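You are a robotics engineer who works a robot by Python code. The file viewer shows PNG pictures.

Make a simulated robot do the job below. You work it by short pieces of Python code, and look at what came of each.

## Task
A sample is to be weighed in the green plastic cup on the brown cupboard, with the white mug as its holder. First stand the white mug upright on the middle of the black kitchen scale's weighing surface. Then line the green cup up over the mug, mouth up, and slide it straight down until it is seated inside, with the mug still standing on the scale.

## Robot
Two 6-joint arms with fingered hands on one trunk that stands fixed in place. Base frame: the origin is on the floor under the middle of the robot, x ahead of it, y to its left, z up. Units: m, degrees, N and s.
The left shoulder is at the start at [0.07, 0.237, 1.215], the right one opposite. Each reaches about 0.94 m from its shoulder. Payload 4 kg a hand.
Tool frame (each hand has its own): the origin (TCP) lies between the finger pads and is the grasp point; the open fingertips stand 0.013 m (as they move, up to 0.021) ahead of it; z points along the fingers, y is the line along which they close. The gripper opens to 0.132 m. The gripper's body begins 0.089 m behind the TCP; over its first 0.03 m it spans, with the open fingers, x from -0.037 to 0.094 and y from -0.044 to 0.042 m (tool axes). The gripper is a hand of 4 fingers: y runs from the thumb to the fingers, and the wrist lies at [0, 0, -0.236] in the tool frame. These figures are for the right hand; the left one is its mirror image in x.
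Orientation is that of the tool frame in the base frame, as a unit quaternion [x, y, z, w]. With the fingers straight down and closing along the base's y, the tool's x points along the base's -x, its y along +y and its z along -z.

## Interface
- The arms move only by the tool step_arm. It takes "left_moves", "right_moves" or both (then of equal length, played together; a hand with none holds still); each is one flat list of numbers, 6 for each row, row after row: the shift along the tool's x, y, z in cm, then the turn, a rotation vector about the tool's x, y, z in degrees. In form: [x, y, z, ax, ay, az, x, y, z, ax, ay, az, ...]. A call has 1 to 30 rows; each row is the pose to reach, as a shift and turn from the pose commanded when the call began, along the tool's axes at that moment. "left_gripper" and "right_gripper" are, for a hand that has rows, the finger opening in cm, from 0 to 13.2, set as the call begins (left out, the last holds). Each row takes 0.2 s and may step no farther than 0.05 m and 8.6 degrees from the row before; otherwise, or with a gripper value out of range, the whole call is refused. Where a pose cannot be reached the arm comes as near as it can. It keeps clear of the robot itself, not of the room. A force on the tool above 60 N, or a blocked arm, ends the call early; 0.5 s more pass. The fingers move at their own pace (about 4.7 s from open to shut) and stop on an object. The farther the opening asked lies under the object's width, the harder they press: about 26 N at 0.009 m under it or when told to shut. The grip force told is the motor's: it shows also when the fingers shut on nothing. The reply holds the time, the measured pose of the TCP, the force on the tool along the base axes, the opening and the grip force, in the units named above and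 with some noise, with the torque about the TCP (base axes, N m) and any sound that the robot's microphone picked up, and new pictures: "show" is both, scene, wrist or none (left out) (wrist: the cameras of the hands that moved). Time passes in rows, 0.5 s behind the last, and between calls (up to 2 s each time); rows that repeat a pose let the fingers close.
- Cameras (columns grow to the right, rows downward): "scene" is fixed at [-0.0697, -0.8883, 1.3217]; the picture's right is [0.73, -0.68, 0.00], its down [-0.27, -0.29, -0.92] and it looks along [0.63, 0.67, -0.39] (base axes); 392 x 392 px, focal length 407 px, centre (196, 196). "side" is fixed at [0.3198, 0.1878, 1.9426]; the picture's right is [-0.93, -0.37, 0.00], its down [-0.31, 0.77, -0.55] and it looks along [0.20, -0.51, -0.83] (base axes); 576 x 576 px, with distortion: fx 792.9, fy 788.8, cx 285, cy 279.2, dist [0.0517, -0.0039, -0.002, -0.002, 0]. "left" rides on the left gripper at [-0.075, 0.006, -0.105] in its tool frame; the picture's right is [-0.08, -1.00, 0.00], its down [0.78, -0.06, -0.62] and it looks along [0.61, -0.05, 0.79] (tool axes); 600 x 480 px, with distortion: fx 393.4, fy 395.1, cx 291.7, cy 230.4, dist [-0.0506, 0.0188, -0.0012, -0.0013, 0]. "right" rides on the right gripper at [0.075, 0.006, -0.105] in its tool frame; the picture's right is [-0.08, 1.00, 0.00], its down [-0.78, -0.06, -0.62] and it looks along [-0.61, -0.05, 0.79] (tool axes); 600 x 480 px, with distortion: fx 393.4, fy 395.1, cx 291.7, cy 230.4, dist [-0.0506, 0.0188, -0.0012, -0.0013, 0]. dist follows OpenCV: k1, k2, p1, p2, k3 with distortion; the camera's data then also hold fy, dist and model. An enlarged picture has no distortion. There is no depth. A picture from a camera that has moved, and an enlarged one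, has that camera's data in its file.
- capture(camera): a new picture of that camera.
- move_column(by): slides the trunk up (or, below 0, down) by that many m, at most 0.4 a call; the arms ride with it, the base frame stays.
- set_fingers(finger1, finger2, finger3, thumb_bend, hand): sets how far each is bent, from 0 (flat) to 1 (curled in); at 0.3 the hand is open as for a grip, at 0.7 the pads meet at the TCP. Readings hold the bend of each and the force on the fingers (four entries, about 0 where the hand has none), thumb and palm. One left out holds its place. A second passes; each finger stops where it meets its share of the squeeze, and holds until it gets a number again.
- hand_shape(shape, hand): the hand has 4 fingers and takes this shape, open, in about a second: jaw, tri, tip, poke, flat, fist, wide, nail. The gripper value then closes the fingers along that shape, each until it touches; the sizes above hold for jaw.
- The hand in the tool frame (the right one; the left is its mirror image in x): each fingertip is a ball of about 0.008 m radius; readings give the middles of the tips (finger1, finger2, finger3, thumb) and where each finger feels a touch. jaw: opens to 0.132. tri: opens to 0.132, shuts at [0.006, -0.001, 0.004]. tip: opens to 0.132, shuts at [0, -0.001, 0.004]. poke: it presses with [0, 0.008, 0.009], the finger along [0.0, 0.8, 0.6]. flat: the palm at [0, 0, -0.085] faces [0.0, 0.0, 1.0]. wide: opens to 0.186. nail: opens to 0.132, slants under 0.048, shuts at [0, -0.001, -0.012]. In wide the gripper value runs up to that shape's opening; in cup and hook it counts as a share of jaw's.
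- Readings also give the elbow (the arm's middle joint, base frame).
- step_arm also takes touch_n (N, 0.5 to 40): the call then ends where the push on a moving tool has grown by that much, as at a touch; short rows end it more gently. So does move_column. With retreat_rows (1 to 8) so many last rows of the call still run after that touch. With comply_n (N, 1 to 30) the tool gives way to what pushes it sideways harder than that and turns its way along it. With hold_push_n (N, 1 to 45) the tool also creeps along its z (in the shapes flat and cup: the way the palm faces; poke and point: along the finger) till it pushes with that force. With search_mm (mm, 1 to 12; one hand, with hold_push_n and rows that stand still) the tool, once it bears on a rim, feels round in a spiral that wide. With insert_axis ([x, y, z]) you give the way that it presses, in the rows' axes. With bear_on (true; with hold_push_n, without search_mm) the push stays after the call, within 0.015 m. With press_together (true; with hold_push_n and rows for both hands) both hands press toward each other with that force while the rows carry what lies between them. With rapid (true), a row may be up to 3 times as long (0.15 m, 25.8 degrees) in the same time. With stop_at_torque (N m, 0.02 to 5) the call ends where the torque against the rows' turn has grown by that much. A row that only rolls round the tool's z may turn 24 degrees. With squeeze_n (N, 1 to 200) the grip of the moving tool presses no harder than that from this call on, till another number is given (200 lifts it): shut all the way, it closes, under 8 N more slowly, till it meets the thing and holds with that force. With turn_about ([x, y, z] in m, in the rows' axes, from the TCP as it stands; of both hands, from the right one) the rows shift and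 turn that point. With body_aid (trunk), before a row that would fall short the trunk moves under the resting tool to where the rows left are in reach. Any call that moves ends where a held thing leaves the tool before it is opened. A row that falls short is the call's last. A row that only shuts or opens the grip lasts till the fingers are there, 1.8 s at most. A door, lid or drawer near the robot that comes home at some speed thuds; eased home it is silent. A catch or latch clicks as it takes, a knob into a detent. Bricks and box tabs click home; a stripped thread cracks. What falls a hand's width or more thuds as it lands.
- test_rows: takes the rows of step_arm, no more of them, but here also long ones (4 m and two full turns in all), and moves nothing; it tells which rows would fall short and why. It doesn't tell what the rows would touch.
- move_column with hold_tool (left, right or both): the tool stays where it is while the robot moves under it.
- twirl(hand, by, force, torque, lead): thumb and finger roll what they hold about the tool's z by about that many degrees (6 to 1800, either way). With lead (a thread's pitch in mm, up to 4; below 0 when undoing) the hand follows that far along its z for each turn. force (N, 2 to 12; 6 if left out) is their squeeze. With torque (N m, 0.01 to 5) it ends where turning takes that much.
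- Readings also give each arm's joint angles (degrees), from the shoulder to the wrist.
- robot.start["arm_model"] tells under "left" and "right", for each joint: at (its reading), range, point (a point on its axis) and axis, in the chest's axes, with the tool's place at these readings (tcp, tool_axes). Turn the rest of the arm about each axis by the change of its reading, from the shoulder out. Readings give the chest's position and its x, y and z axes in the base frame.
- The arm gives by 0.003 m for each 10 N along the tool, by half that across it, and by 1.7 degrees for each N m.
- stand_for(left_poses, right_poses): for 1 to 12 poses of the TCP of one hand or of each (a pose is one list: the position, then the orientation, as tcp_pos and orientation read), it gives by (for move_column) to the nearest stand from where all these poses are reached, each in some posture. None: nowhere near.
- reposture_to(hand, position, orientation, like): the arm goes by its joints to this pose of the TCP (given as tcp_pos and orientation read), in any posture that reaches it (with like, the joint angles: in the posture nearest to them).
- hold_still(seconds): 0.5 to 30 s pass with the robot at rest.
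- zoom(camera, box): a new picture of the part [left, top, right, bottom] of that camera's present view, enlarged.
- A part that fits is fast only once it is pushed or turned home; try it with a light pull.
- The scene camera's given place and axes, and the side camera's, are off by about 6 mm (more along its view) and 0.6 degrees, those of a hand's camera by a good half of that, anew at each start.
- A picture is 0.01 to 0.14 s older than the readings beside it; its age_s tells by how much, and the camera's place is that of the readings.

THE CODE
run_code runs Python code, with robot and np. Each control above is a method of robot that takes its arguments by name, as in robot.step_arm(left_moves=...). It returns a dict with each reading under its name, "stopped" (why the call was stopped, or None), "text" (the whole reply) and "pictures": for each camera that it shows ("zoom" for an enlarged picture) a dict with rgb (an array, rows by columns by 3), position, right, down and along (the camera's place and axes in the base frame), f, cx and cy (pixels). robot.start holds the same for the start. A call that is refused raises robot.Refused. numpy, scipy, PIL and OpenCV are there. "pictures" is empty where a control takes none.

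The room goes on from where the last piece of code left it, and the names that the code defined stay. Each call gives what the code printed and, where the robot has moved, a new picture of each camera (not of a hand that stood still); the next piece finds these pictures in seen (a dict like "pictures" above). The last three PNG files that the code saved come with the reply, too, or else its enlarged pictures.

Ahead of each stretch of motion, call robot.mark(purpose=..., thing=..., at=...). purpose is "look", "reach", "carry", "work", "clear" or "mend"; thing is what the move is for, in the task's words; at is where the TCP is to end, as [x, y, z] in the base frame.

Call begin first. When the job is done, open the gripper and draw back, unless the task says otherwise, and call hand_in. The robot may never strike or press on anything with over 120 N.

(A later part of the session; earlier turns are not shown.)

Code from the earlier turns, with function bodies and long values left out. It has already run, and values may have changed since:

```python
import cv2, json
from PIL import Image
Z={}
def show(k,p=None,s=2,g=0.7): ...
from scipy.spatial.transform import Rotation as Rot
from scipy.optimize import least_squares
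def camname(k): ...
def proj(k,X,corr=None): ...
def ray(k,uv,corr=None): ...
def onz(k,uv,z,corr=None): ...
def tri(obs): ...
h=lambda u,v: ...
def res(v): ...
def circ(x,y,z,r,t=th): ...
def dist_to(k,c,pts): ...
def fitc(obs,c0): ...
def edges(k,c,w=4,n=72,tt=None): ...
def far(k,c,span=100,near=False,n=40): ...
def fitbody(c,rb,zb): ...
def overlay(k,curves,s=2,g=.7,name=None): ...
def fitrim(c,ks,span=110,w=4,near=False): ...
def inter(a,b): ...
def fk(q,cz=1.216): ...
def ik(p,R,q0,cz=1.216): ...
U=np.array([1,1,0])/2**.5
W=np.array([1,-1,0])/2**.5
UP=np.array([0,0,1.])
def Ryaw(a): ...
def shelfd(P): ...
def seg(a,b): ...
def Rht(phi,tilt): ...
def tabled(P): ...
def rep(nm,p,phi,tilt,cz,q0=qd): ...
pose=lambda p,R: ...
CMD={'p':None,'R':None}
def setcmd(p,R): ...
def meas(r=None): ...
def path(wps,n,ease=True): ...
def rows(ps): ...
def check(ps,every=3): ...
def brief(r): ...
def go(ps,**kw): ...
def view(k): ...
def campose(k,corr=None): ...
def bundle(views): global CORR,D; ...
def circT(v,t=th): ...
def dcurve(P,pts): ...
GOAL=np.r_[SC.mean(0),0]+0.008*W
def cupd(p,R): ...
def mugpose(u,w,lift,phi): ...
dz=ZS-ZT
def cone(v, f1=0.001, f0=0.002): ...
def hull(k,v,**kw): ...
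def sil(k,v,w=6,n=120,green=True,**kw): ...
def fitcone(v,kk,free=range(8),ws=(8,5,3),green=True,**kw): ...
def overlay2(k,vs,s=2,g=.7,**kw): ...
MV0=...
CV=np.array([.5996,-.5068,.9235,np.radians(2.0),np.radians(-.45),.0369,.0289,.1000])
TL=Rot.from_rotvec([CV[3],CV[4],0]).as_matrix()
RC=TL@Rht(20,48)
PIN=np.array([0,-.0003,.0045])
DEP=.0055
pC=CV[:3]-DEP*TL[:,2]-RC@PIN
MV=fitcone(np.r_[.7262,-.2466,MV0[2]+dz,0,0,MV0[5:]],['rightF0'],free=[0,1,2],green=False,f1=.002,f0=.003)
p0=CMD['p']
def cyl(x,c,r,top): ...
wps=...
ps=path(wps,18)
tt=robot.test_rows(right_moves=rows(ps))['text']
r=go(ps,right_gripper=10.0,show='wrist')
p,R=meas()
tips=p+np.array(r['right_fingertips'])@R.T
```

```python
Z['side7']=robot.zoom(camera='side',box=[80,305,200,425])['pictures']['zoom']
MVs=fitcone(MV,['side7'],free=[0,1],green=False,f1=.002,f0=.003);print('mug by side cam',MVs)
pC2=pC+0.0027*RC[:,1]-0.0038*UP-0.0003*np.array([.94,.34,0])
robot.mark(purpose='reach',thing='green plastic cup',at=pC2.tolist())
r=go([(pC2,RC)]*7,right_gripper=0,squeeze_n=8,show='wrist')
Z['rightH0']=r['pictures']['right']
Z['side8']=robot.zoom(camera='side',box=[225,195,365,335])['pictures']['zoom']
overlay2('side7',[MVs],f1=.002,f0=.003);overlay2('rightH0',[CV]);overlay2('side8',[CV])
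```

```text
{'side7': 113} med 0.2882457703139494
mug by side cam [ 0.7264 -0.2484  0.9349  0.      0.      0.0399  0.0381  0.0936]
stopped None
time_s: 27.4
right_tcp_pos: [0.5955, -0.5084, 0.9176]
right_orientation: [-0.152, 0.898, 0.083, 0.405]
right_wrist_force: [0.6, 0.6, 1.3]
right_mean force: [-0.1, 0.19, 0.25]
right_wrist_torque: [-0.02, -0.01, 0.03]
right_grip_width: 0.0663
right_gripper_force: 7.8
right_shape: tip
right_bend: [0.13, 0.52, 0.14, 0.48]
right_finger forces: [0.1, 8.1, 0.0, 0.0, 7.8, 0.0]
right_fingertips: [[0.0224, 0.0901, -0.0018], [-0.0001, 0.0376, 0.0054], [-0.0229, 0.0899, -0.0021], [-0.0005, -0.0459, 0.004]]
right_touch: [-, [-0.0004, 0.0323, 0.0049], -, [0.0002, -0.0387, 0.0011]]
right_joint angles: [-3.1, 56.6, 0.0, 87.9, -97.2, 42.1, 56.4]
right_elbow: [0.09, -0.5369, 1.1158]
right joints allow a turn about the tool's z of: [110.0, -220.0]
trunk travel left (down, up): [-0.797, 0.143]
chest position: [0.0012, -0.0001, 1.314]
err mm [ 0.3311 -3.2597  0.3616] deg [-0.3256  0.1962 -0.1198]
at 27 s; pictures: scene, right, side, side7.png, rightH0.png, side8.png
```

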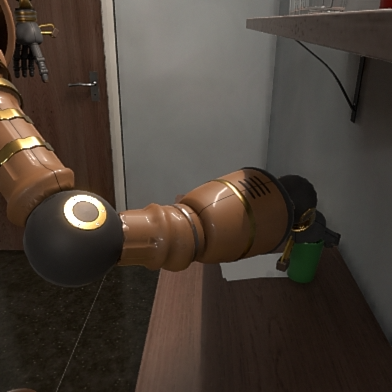

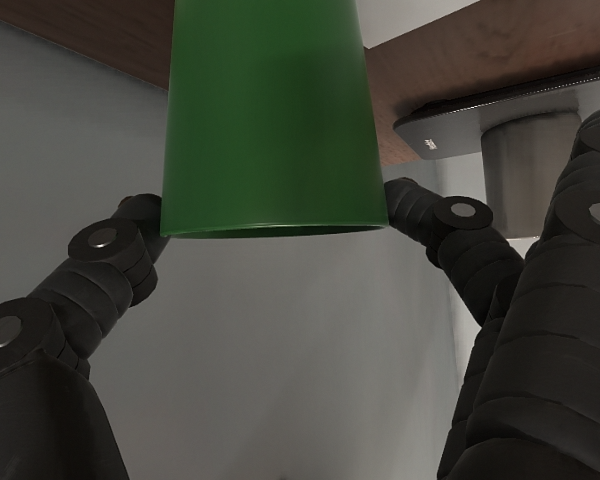

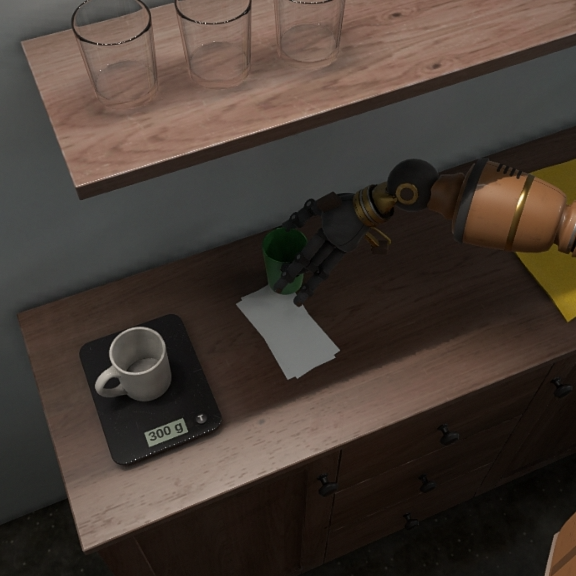

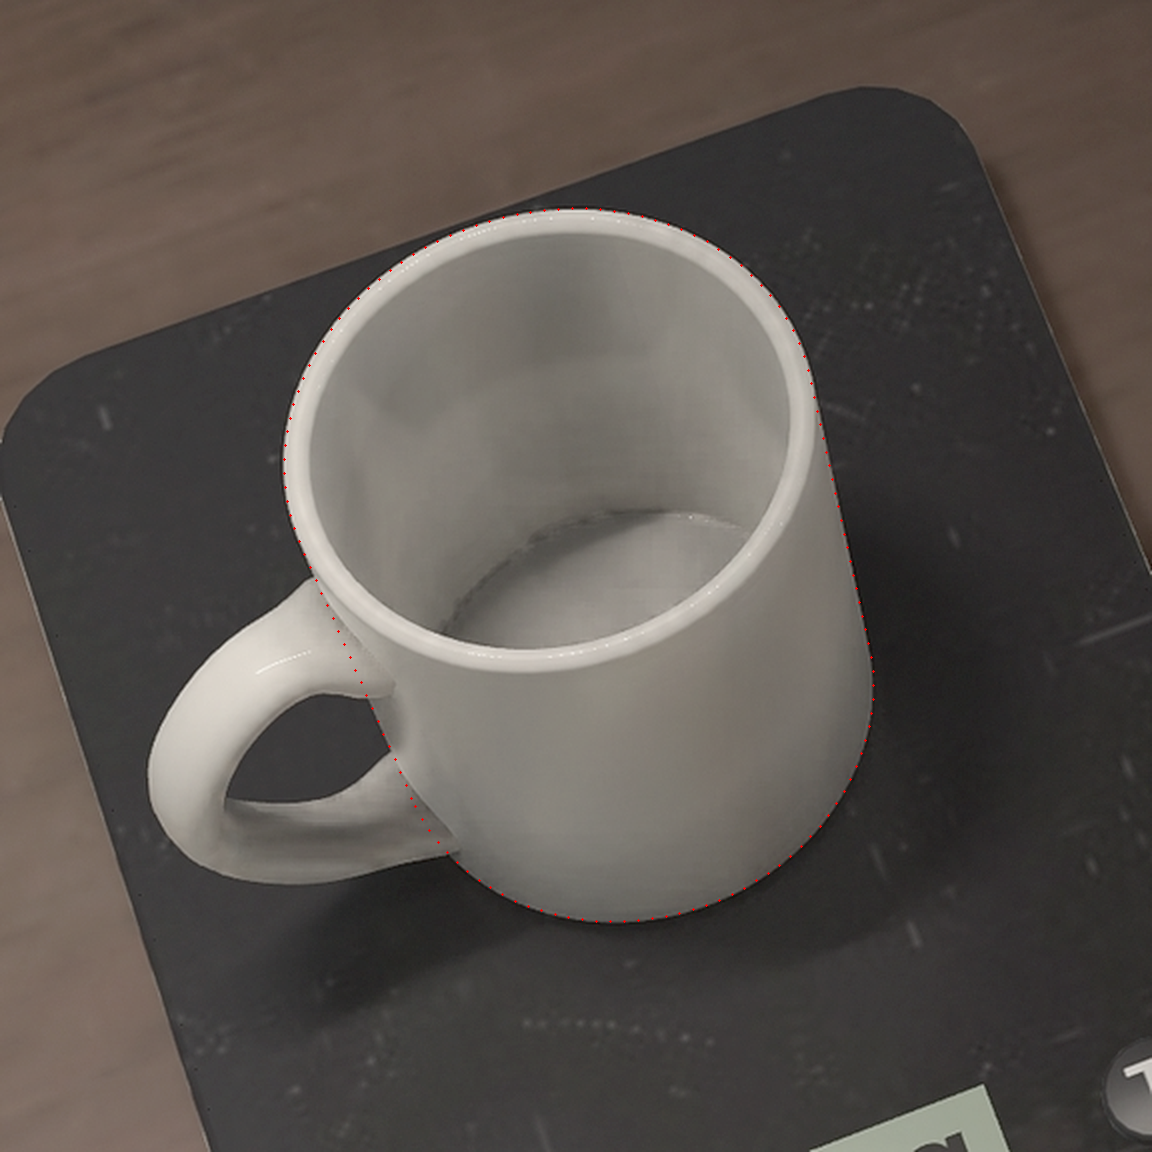

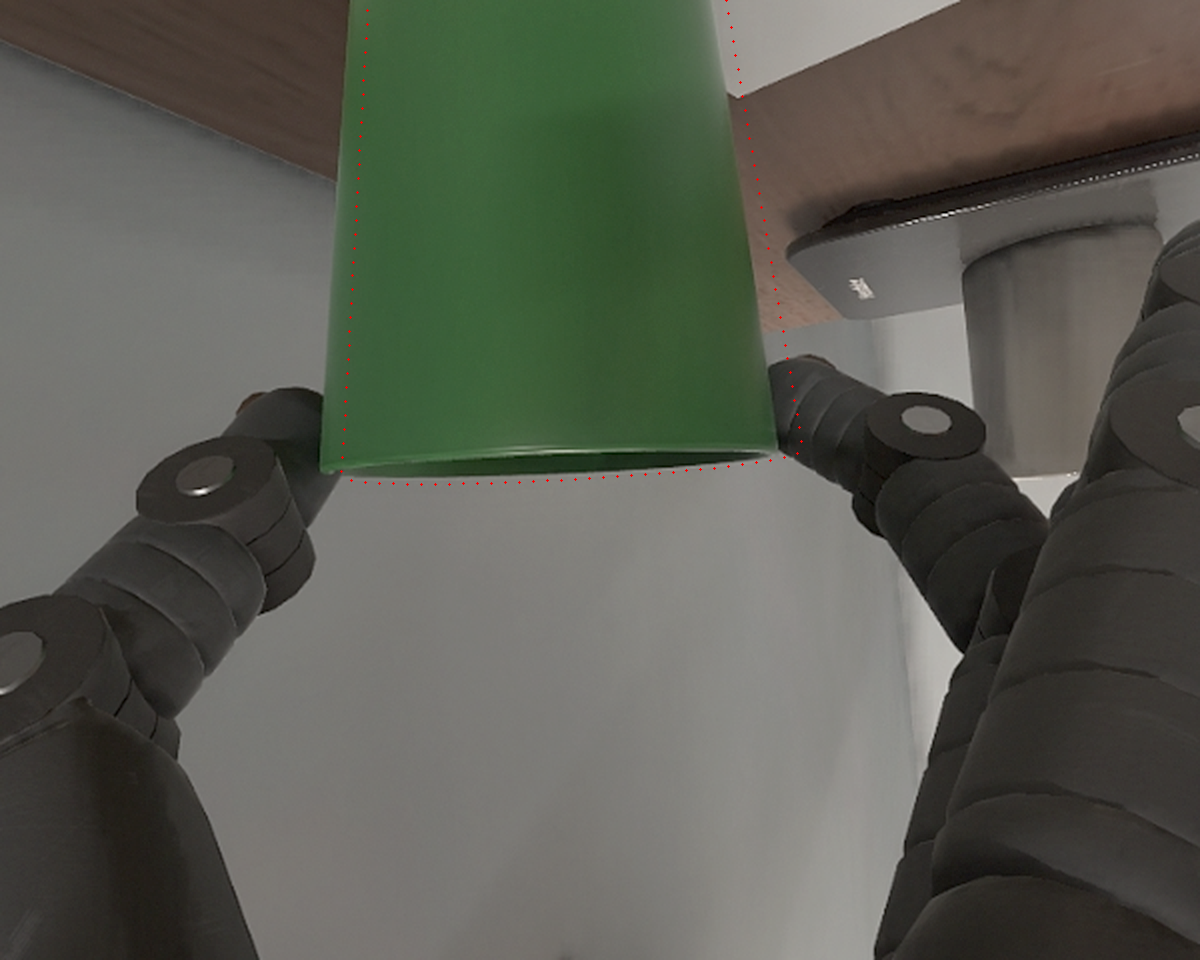

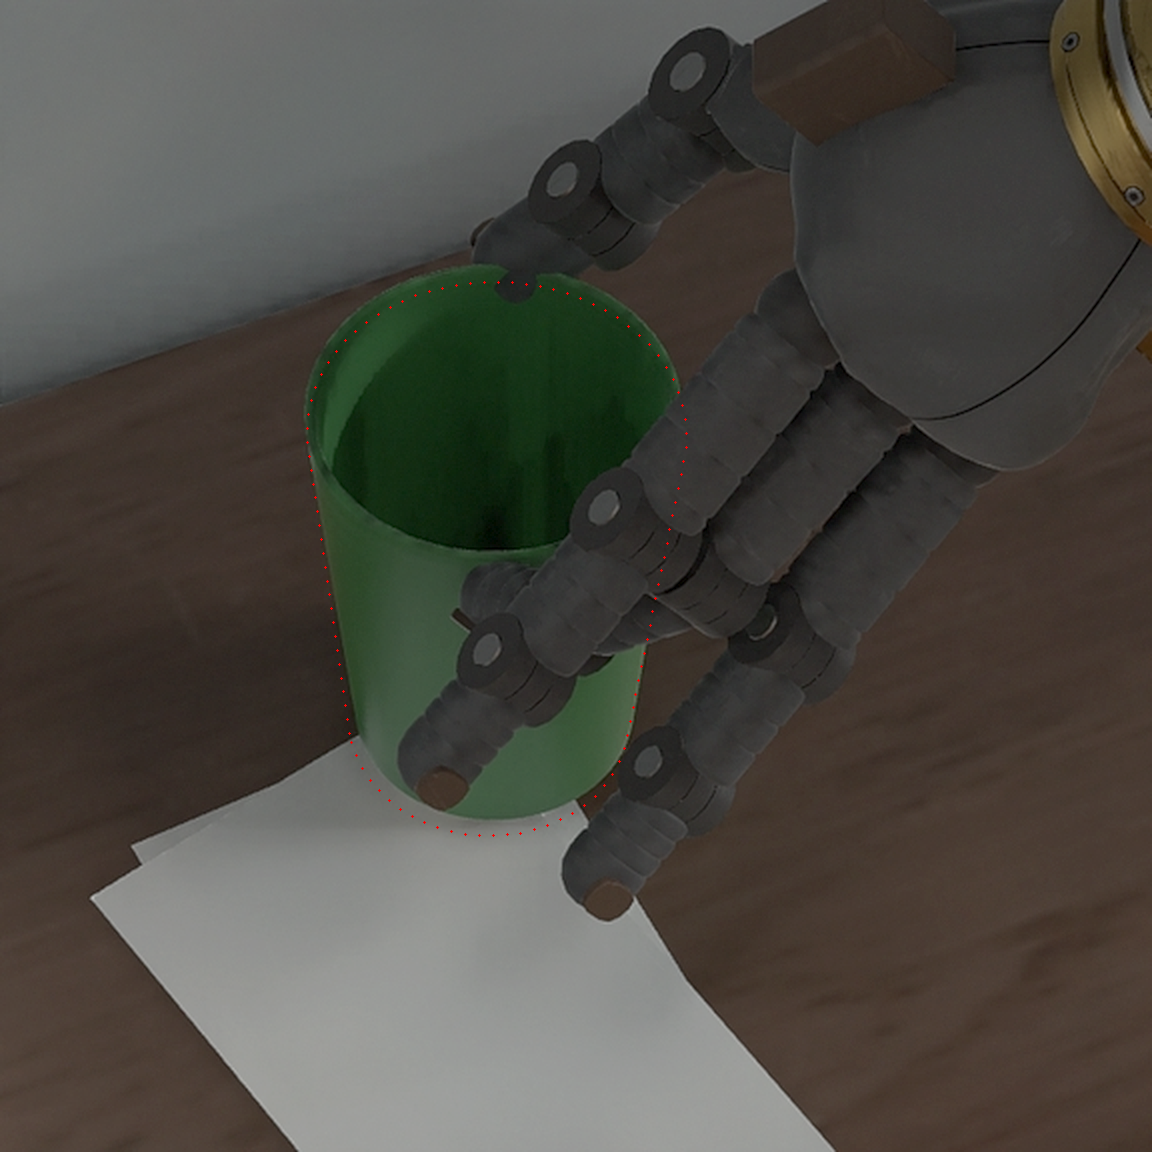

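```python
v0=CV.copy();v0[:2]+=[.0015,-.004]
CH=fitcone(v0,['side8','rightH0'],free=range(5));print(CH,np.degrees(CH[3:5]))
p,R=meas();TH=Rot.from_rotvec([CH[3],CH[4],0]).as_matrix()
CT=R.T@(CH[:3]-p);CA=R.T@TH[:,2];print('cup in tool',CT,CA)
fl=[h(447,625),h(480,582),h(540,536),h(600,516),h(650,512),h(700,516),h(745,527)]
s=least_squares(lambda v:dist_to('side7',[MVs[0],MVs[1],v[0],v[1]],fl),[.85,.034],x_scale=.01,diff_step=1e-4);print('floor z,r',s.x,s.fun)
inn=[h(310,460),h(560,233),h(790,420),h(540,649),h(400,290),h(730,300)]
s=least_squares(lambda v:dist_to('side7',[MVs[0],MVs[1],v[0],v[1]],inn),[.933,.036],x_scale=.01,diff_step=1e-4);print('inner z,r',s.x,s.fun)
MX=np.array([.7266,-.2475,.9355])
def upright(Rn):
    a=Rn@CA;ax=np.cross(a,UP);return Rot.from_rotvec(ax/np.linalg.norm(ax)*np.arcsin(np.linalg.norm(ax))).as_matrix()@Rn
def cuppose(rim,phi):
    R=upright(Rht(phi,48));return (np.array(rim)-R@CT,R)
p0=CMD['p'].copy()
wps=[(p0+[0,.001,.025],RC),cuppose([.622,-.445,1.015],20),cuppose([.672,-.345,1.060],20),cuppose([.714,-.268,1.060],20),cuppose(MX+[0,0,.112],20)]
ps=path(wps,20);check(ps,2)
```

```text
{'side8': 92, 'rightH0': 74} med 0.9267984026403013
[ 0.6015 -0.51    0.9233  0.0335  0.0133  0.0369  0.0289  0.1   ] [1.9203 0.7629]
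cup in tool [-0.0077 -0.0034  0.    ] [-0.7532 -0.0101 -0.6577]
floor z,r [0.8449 0.0346] [-0.1679  0.1346  1.1027  0.1453 -1.0101 -0.8626  0.6625]
inner z,r [0.9326 0.0358] [ 0.5086  0.2093  1.7177 -0.4039  1.3411 -3.2955]
0 [ 0.595 -0.505  0.924] [ -3.  57.   0.  89. -97.  42.  57.] e0.000 shelf 0.213 table 0.255 step 0.006 0.0
2 [ 0.595 -0.504  0.945] [ -4.  60.   0.  91. -96.  42.  61.] e0.000 shelf 0.194 table 0.276 step 0.011 0.0
4 [ 0.6   -0.489  0.972] [  -4.   63.    0.   96. -100.   42.   67.] e0.000 shelf 0.171 table 0.304 step 0.018 0.5
6 [ 0.612 -0.455  1.001] [   1.   60.    0.  101. -110.   48.   76.] e0.000 shelf 0.145 table 0.312 step 0.025 0.6
8 [ 0.628 -0.418  1.027] [   7.   53.    0.  105. -118.   58.   81.] e0.000 shelf 0.120 table 0.282 step 0.025 0.0
10 [ 0.649 -0.375  1.048] [  15.   43.    0.  106. -127.   68.   82.] e0.000 shelf 0.099 table 0.246 step 0.026 0.0
12 [ 0.671 -0.334  1.054] [  21.   32.    0.  106. -136.   75.   81.] e0.000 shelf 0.095 table 0.220 step 0.023 0.0
14 [ 0.692 -0.295  1.054] [  24.   23.    0.  104. -144.   79.   79.] e0.000 shelf 0.098 table 0.208 step 0.021 0.0
16 [ 0.708 -0.267  1.054] [  27.   16.    0.  102. -150.   81.   77.] e0.000 shelf 0.101 table 0.208 step 0.015 0.0
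18 [ 0.718 -0.251  1.045] [  28.   13.    0.  100. -153.   80.   76.] e0.000 shelf 0.111 table 0.208 step 0.010 0.0
19 [ 0.721 -0.246  1.042] [  28.   12.    0.   99. -154.   79.   75.] e0.000 shelf 0.115 table 0.209 step 0.006 0.0
every row is in reach
right fingertips at the last pose, as now bent (base frame): [[0.675, -0.168, 1.025], [0.712, -0.21, 1.038], [0.704, -0.158, 1.059], [0.74, -0.289, 1.039]]
at 27 s; pictures: scene, side
```

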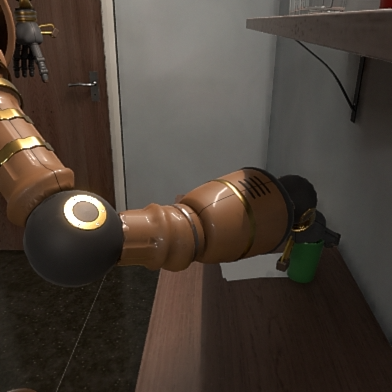

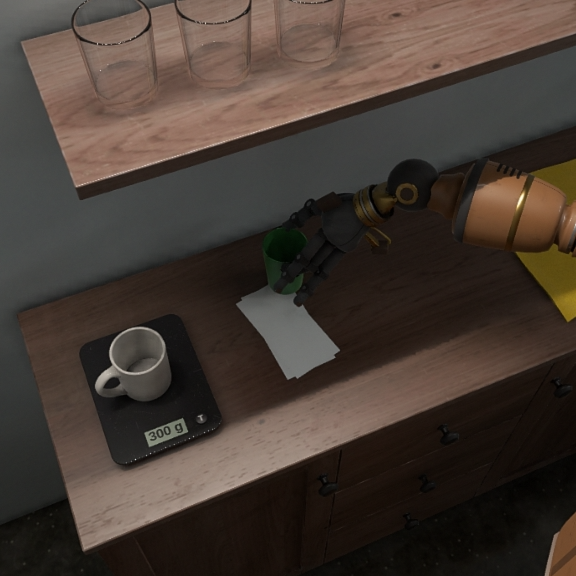

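```python
robot.mark(purpose='carry',thing='green plastic cup',at=ps[-1][0].tolist())
r=go(ps,show='wrist')
Z['rightI0']=r['pictures']['right']
Z['side9']=robot.zoom(camera='side',box=[55,265,205,415])['pictures']['zoom']
Z['scene9']=robot.zoom(camera='scene',box=[200,125,300,225])['pictures']['zoom']
def cupnow():
    p,R=meas();a=R@CA;return np.r_[p+R@CT,-a[1],a[0],CV[5:]]
v=cupnow();print('pred',v)
CI=fitcone(v,['side9','scene9','rightI0'],free=range(5));print(CI,np.degrees(CI[3:5]))
for k in ['side9','scene9','rightI0']: overlay2(k,[CI,MVs])
```

```text
stopped None
time_s: 32.4
right_tcp_pos: [0.721, -0.2477, 1.0426]
right_orientation: [-0.159, 0.896, 0.069, 0.41]
right_wrist_force: [-0.3, 0.2, -0.1]
right_wrist_torque: [-0.03, -0.02, -0.01]
right_grip_width: 0.0663
right_gripper_force: 7.3
right_shape: tip
right_bend: [0.16, 0.52, 0.16, 0.48]
right_finger forces: [0.1, 8.2, 0.0, 0.0, 7.9, 0.1]
right_fingertips: [[0.0224, 0.0867, 0.0003], [-0.0001, 0.0376, 0.0054], [-0.0228, 0.0875, 0.0], [-0.0005, -0.0459, 0.004]]
right_touch: [-, [0.0009, 0.0318, 0.0049], -, [0.0004, -0.0383, 0.0007]]
right_joint angles: [27.6, 12.1, 0.0, 99.2, -153.4, 79.0, 75.5]
right_elbow: [0.2607, -0.3128, 1.0161]
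right joints allow a turn about the tool's z of: [90.0, -240.0]
trunk travel left (down, up): [-0.797, 0.143]
chest position: [0.0014, -0.0002, 1.314]
err mm [ 0.3423 -1.5468  0.9311] deg [ 0.2617 -0.153  -0.0443]
pred [ 0.7269 -0.2491  1.0484  0.0046 -0.0027  0.0369  0.0289  0.1   ]
{'side9': 31, 'scene9': 101, 'rightI0': 51} med 1.290901328579423
[ 0.7264 -0.249   1.048  -0.0173  0.0187  0.0369  0.0289  0.1   ] [-0.9924  1.0703]
at 32 s; pictures: scene, right, side, side9.png, scene9.png, rightI0.png
```

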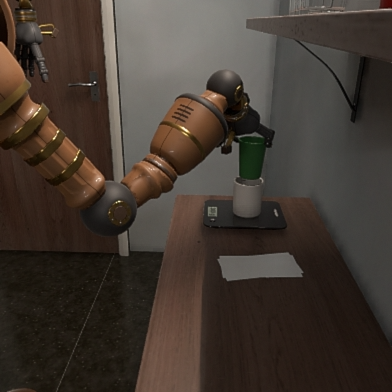

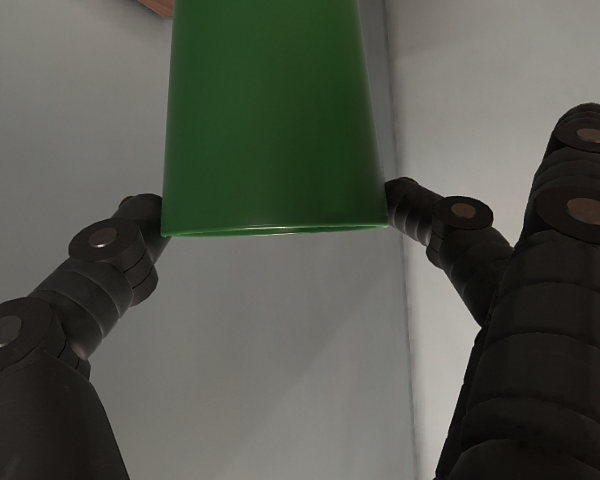

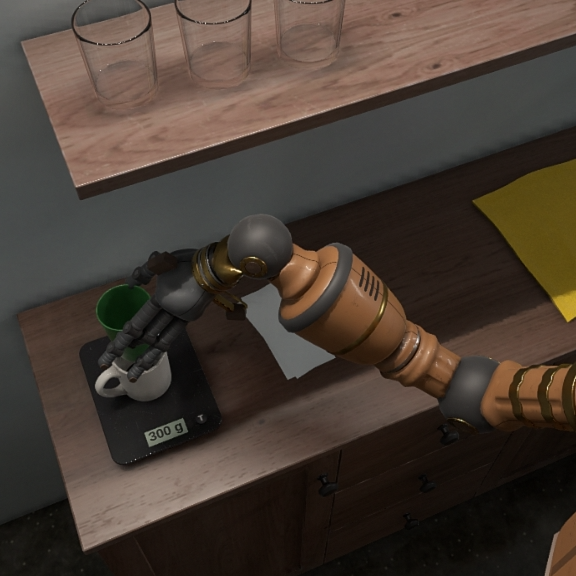

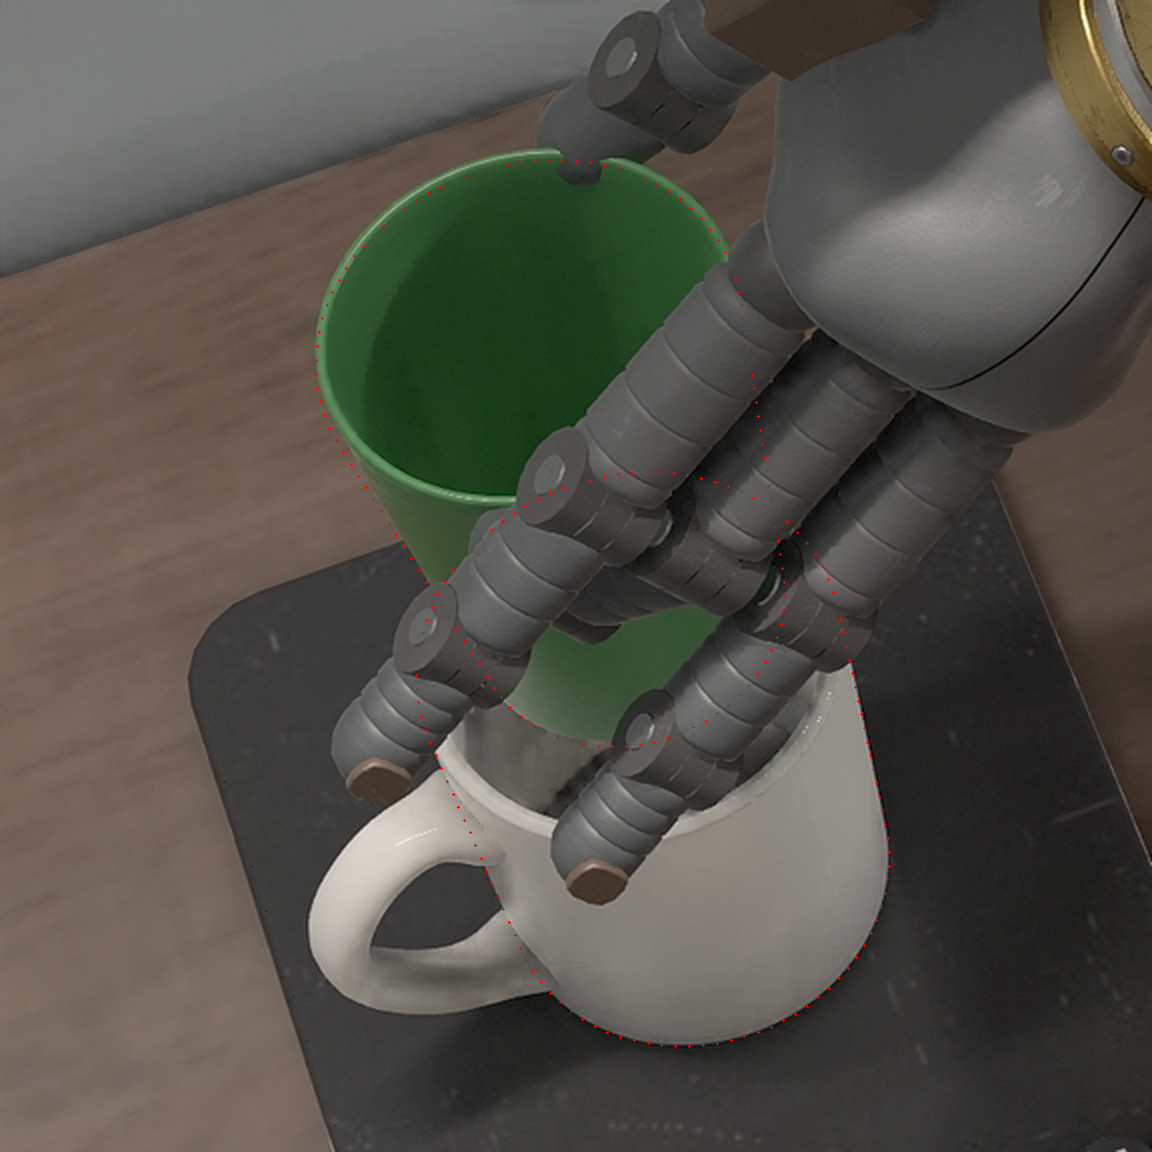

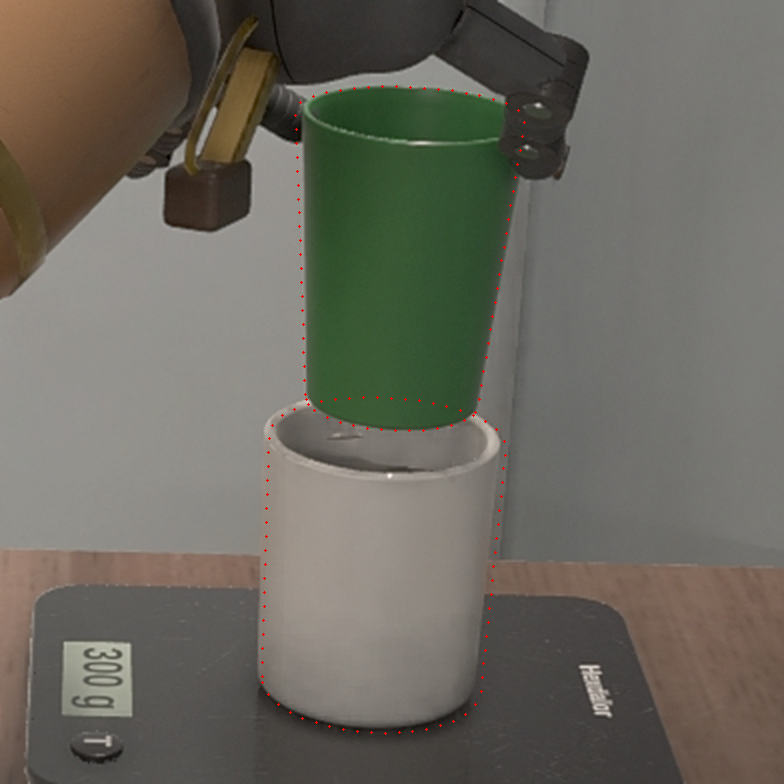

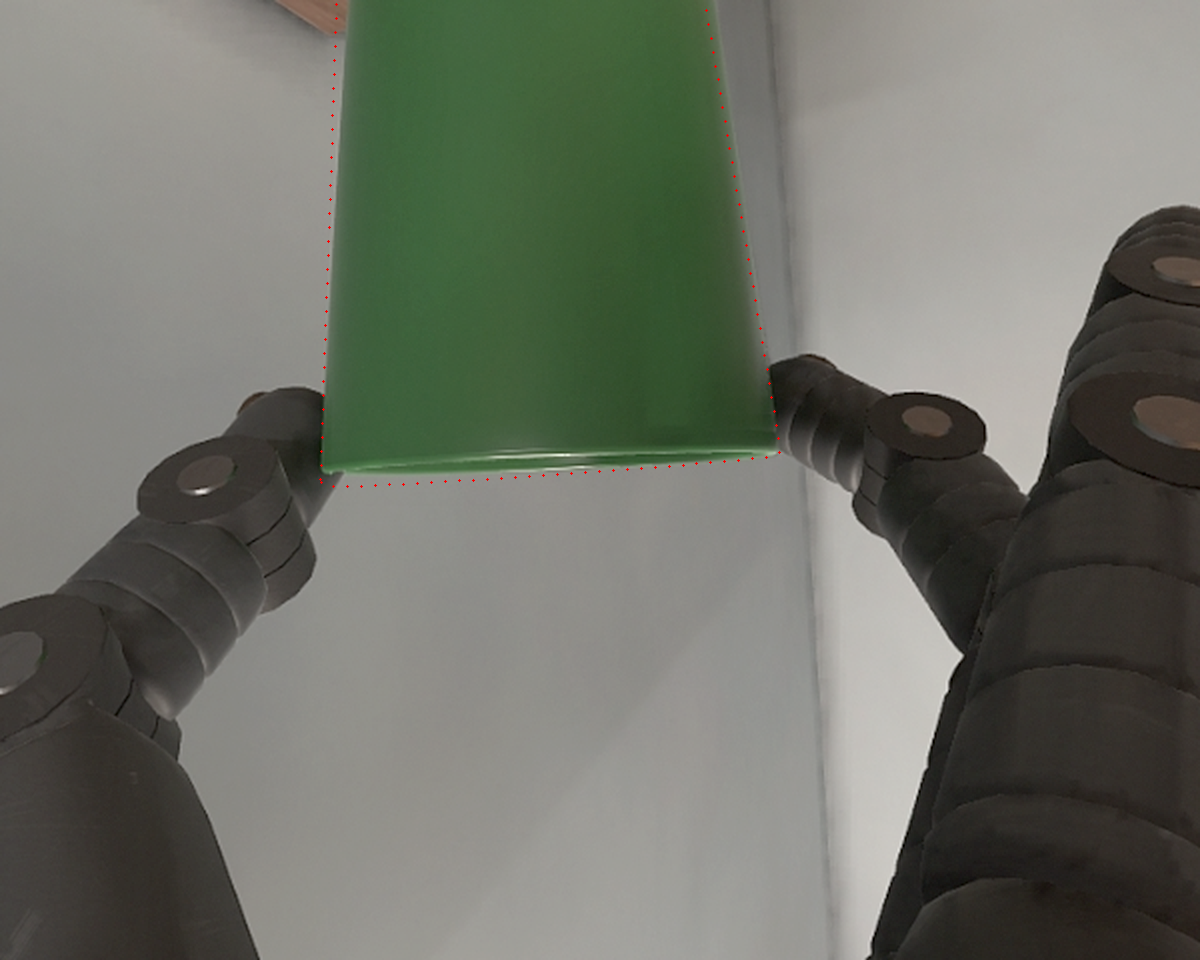

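```python
def register(k,v,**kw):
    for w in (6,4,3):
        O=sil(k,v,w,green=False,**kw);_,Eq=hull(k,v,**kw)
        s=least_squares(lambda d:((O-d)@Eq[:,:2].T+Eq[:,2]).max(1),[0.,0.],loss='cauchy')
        Z[k]['cx']+=s.x[0];Z[k]['cy']+=s.x[1];print(k,s.x,np.median(abs(s.fun)))
register('scene9',MVs,f1=.002,f0=.003)
v=cupnow();v[:2]+=[.0015,-.002]
CI=fitcone(v,['side9','scene9'],free=range(5));print(CI,np.degrees(CI[3:5]))
Ch=fitcone(cupnow(),['rightI0'],free=range(5));print(Ch,np.degrees(Ch[3:5]))
a=Rot.from_rotvec([CI[3],CI[4],0]).apply(UP);print('rim off',1000*(CI[:3]-MVs[:3]),'base off',1000*(CI[:3]-.1*a-MVs[:3]))
for k in ['side9','scene9']: overlay2(k,[CI,MVs])
overlay2('rightI0',[Ch])
```

```text
scene9 [-2.8055 -2.7569] 0.3845161344860628
scene9 [ 0.0339 -0.0042] 0.27703667645762664
scene9 [-0.0308 -0.0346] 0.2818142228007332
{'side9': 51, 'scene9': 97} med 0.7730409506716143
[ 0.7271 -0.2525  1.0461  0.0139 -0.0051  0.0369  0.0289  0.1   ] [ 0.7952 -0.292 ]
{'rightI0': 68} med 0.28892495330083534
[ 0.7271 -0.249   1.0463  0.0078  0.0146  0.0369  0.0289  0.1   ] [0.4455 0.8338]
rim off [  0.6248  -4.1211 111.2003] base off [ 1.1345 -2.7332 11.2113]
at 32 s; pictures: side9.png, scene9.png, rightI0.png
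```

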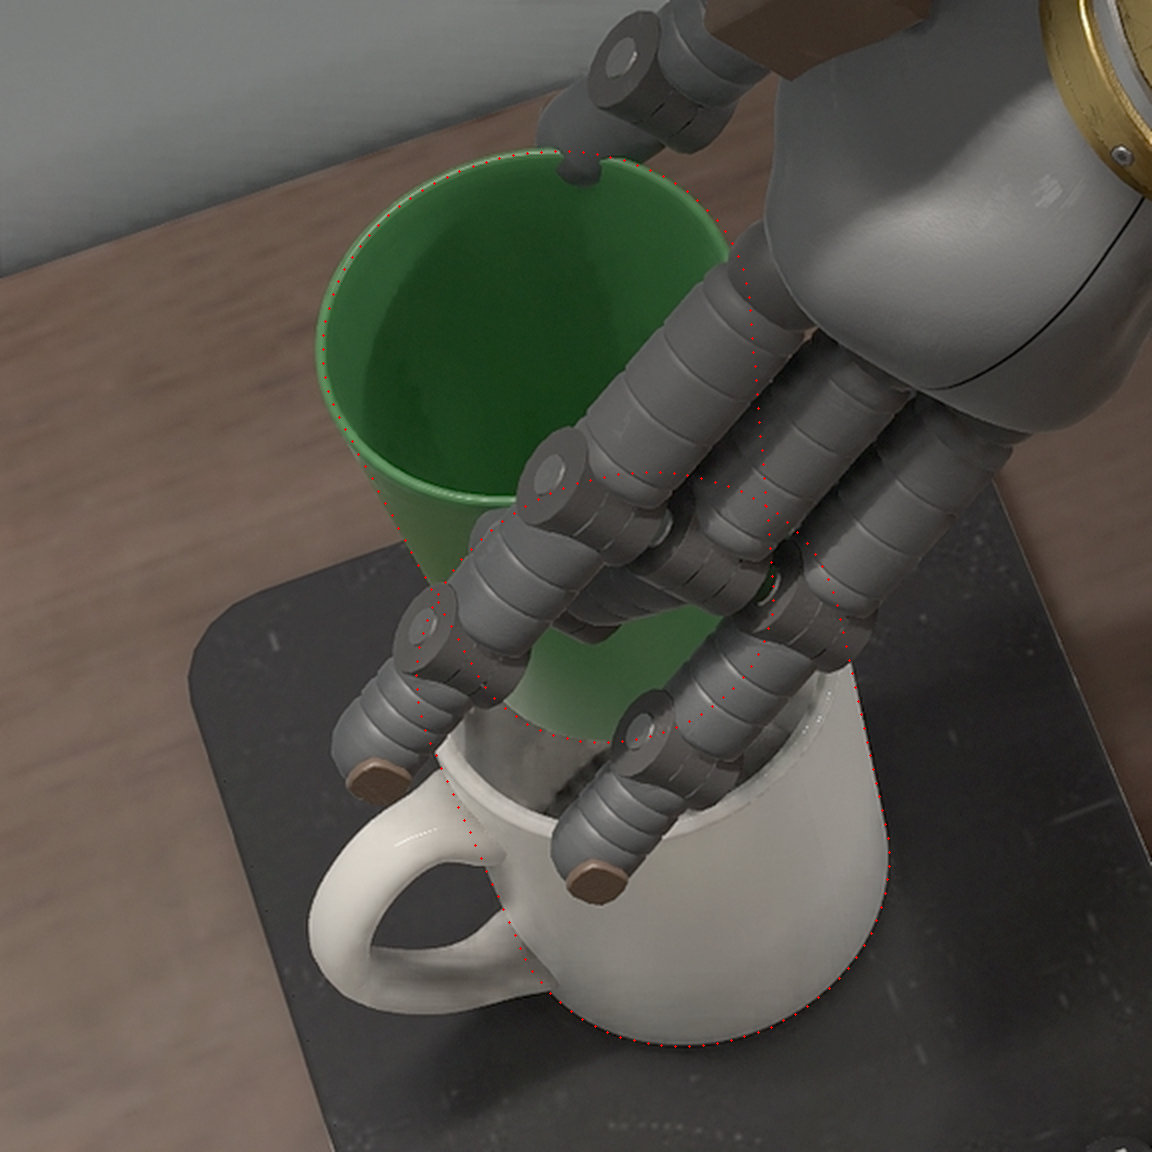

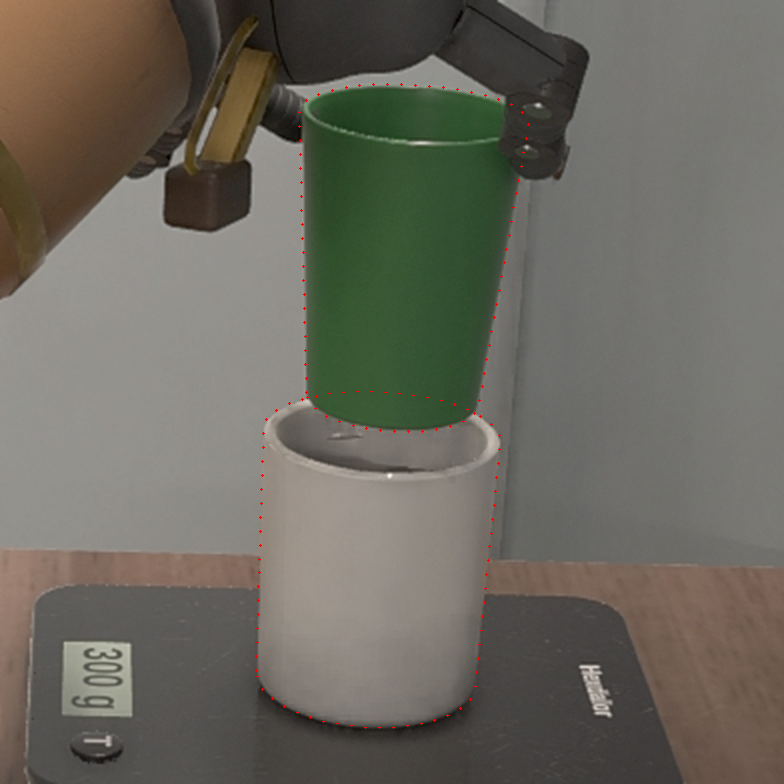

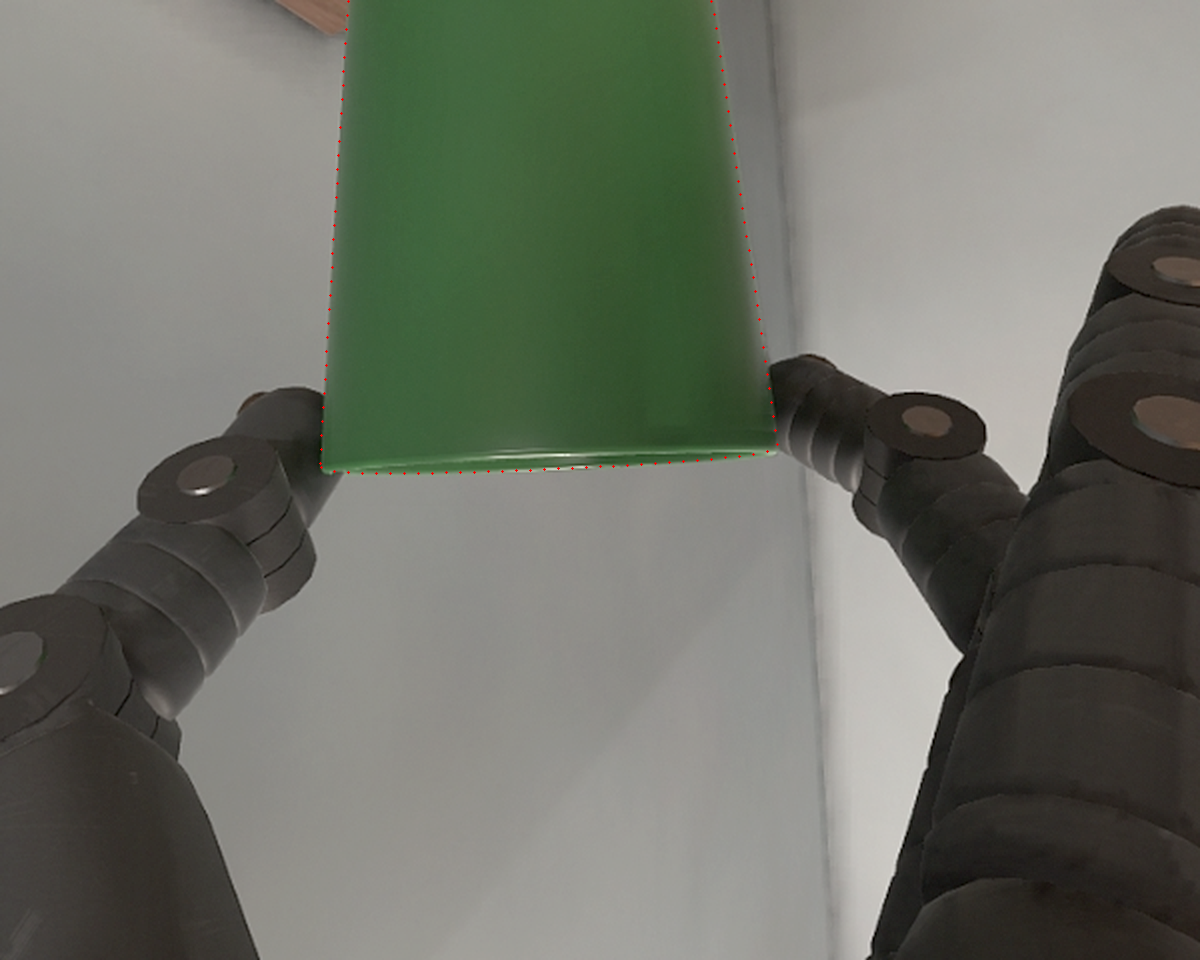

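```python
p0,R0=CMD['p'].copy(),CMD['R'].copy()
RI=Rot.from_rotvec(np.radians([-.55,-.6,0])).as_matrix()@R0
pI=p0+R0@CT+np.array([-.001,.0035,0])-RI@CT
robot.mark(purpose='carry',thing='green plastic cup',at=(pI-[0,0,.099]).tolist())
r=go([(pI-[0,0,d],RI) for d in (.002,.006,.012,.021,.031,.041,.051,.060,.067,.072)],show='wrist')
Z['rightJ0']=r['pictures']['right']
Z['side10']=robot.zoom(camera='side',box=[55,280,225,450])['pictures']['zoom']
Z['scene10']=robot.zoom(camera='scene',box=[200,135,290,225])['pictures']['zoom']
Ch=fitcone(cupnow()-[0,0,.002,0,0,0,0,0],['rightJ0'],free=range(5));print(Ch,np.degrees(Ch[3:5]))
for k in ['side10','scene10','rightJ0']: show(k)
```

```text
stopped None
time_s: 35.0
right_tcp_pos: [0.7195, -0.2452, 0.9708]
right_orientation: [-0.161, 0.895, 0.061, 0.412]
right_wrist_force: [-0.6, 0.7, 0.2]
right_wrist_torque: [0.02, -0.03, -0.02]
right_grip_width: 0.0663
right_gripper_force: 8.0
right_shape: tip
right_bend: [0.16, 0.52, 0.16, 0.48]
right_finger forces: [0.0, 8.1, 0.0, 0.1, 7.8, 0.0]
right_fingertips: [[0.0224, 0.0867, 0.0003], [-0.0001, 0.0376, 0.0054], [-0.0228, 0.0875, 0.0], [-0.0005, -0.0459, 0.004]]
right_touch: [-, [0.0006, 0.0316, 0.0054], -, [0.0001, -0.039, 0.0008]]
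right_joint angles: [22.2, 10.3, 0.0, 94.5, -154.9, 69.6, 71.2]
right_elbow: [0.2316, -0.3028, 0.9973]
right joints allow a turn about the tool's z of: [100.0, -240.0]
trunk travel left (down, up): [-0.797, 0.143]
chest position: [-0.0008, -0.0001, 1.3148]
err mm [-0.2192 -2.4904  1.2057] deg [-0.0576  0.0317 -0.2106]
{'rightJ0': 45} med 0.3040796775550234
[ 0.7254 -0.2467  0.9758 -0.0081  0.0109  0.0369  0.0289  0.1   ] [-0.4662  0.6265]
at 35 s; pictures: scene, right, side, side10.png, scene10.png, rightJ0.png
```

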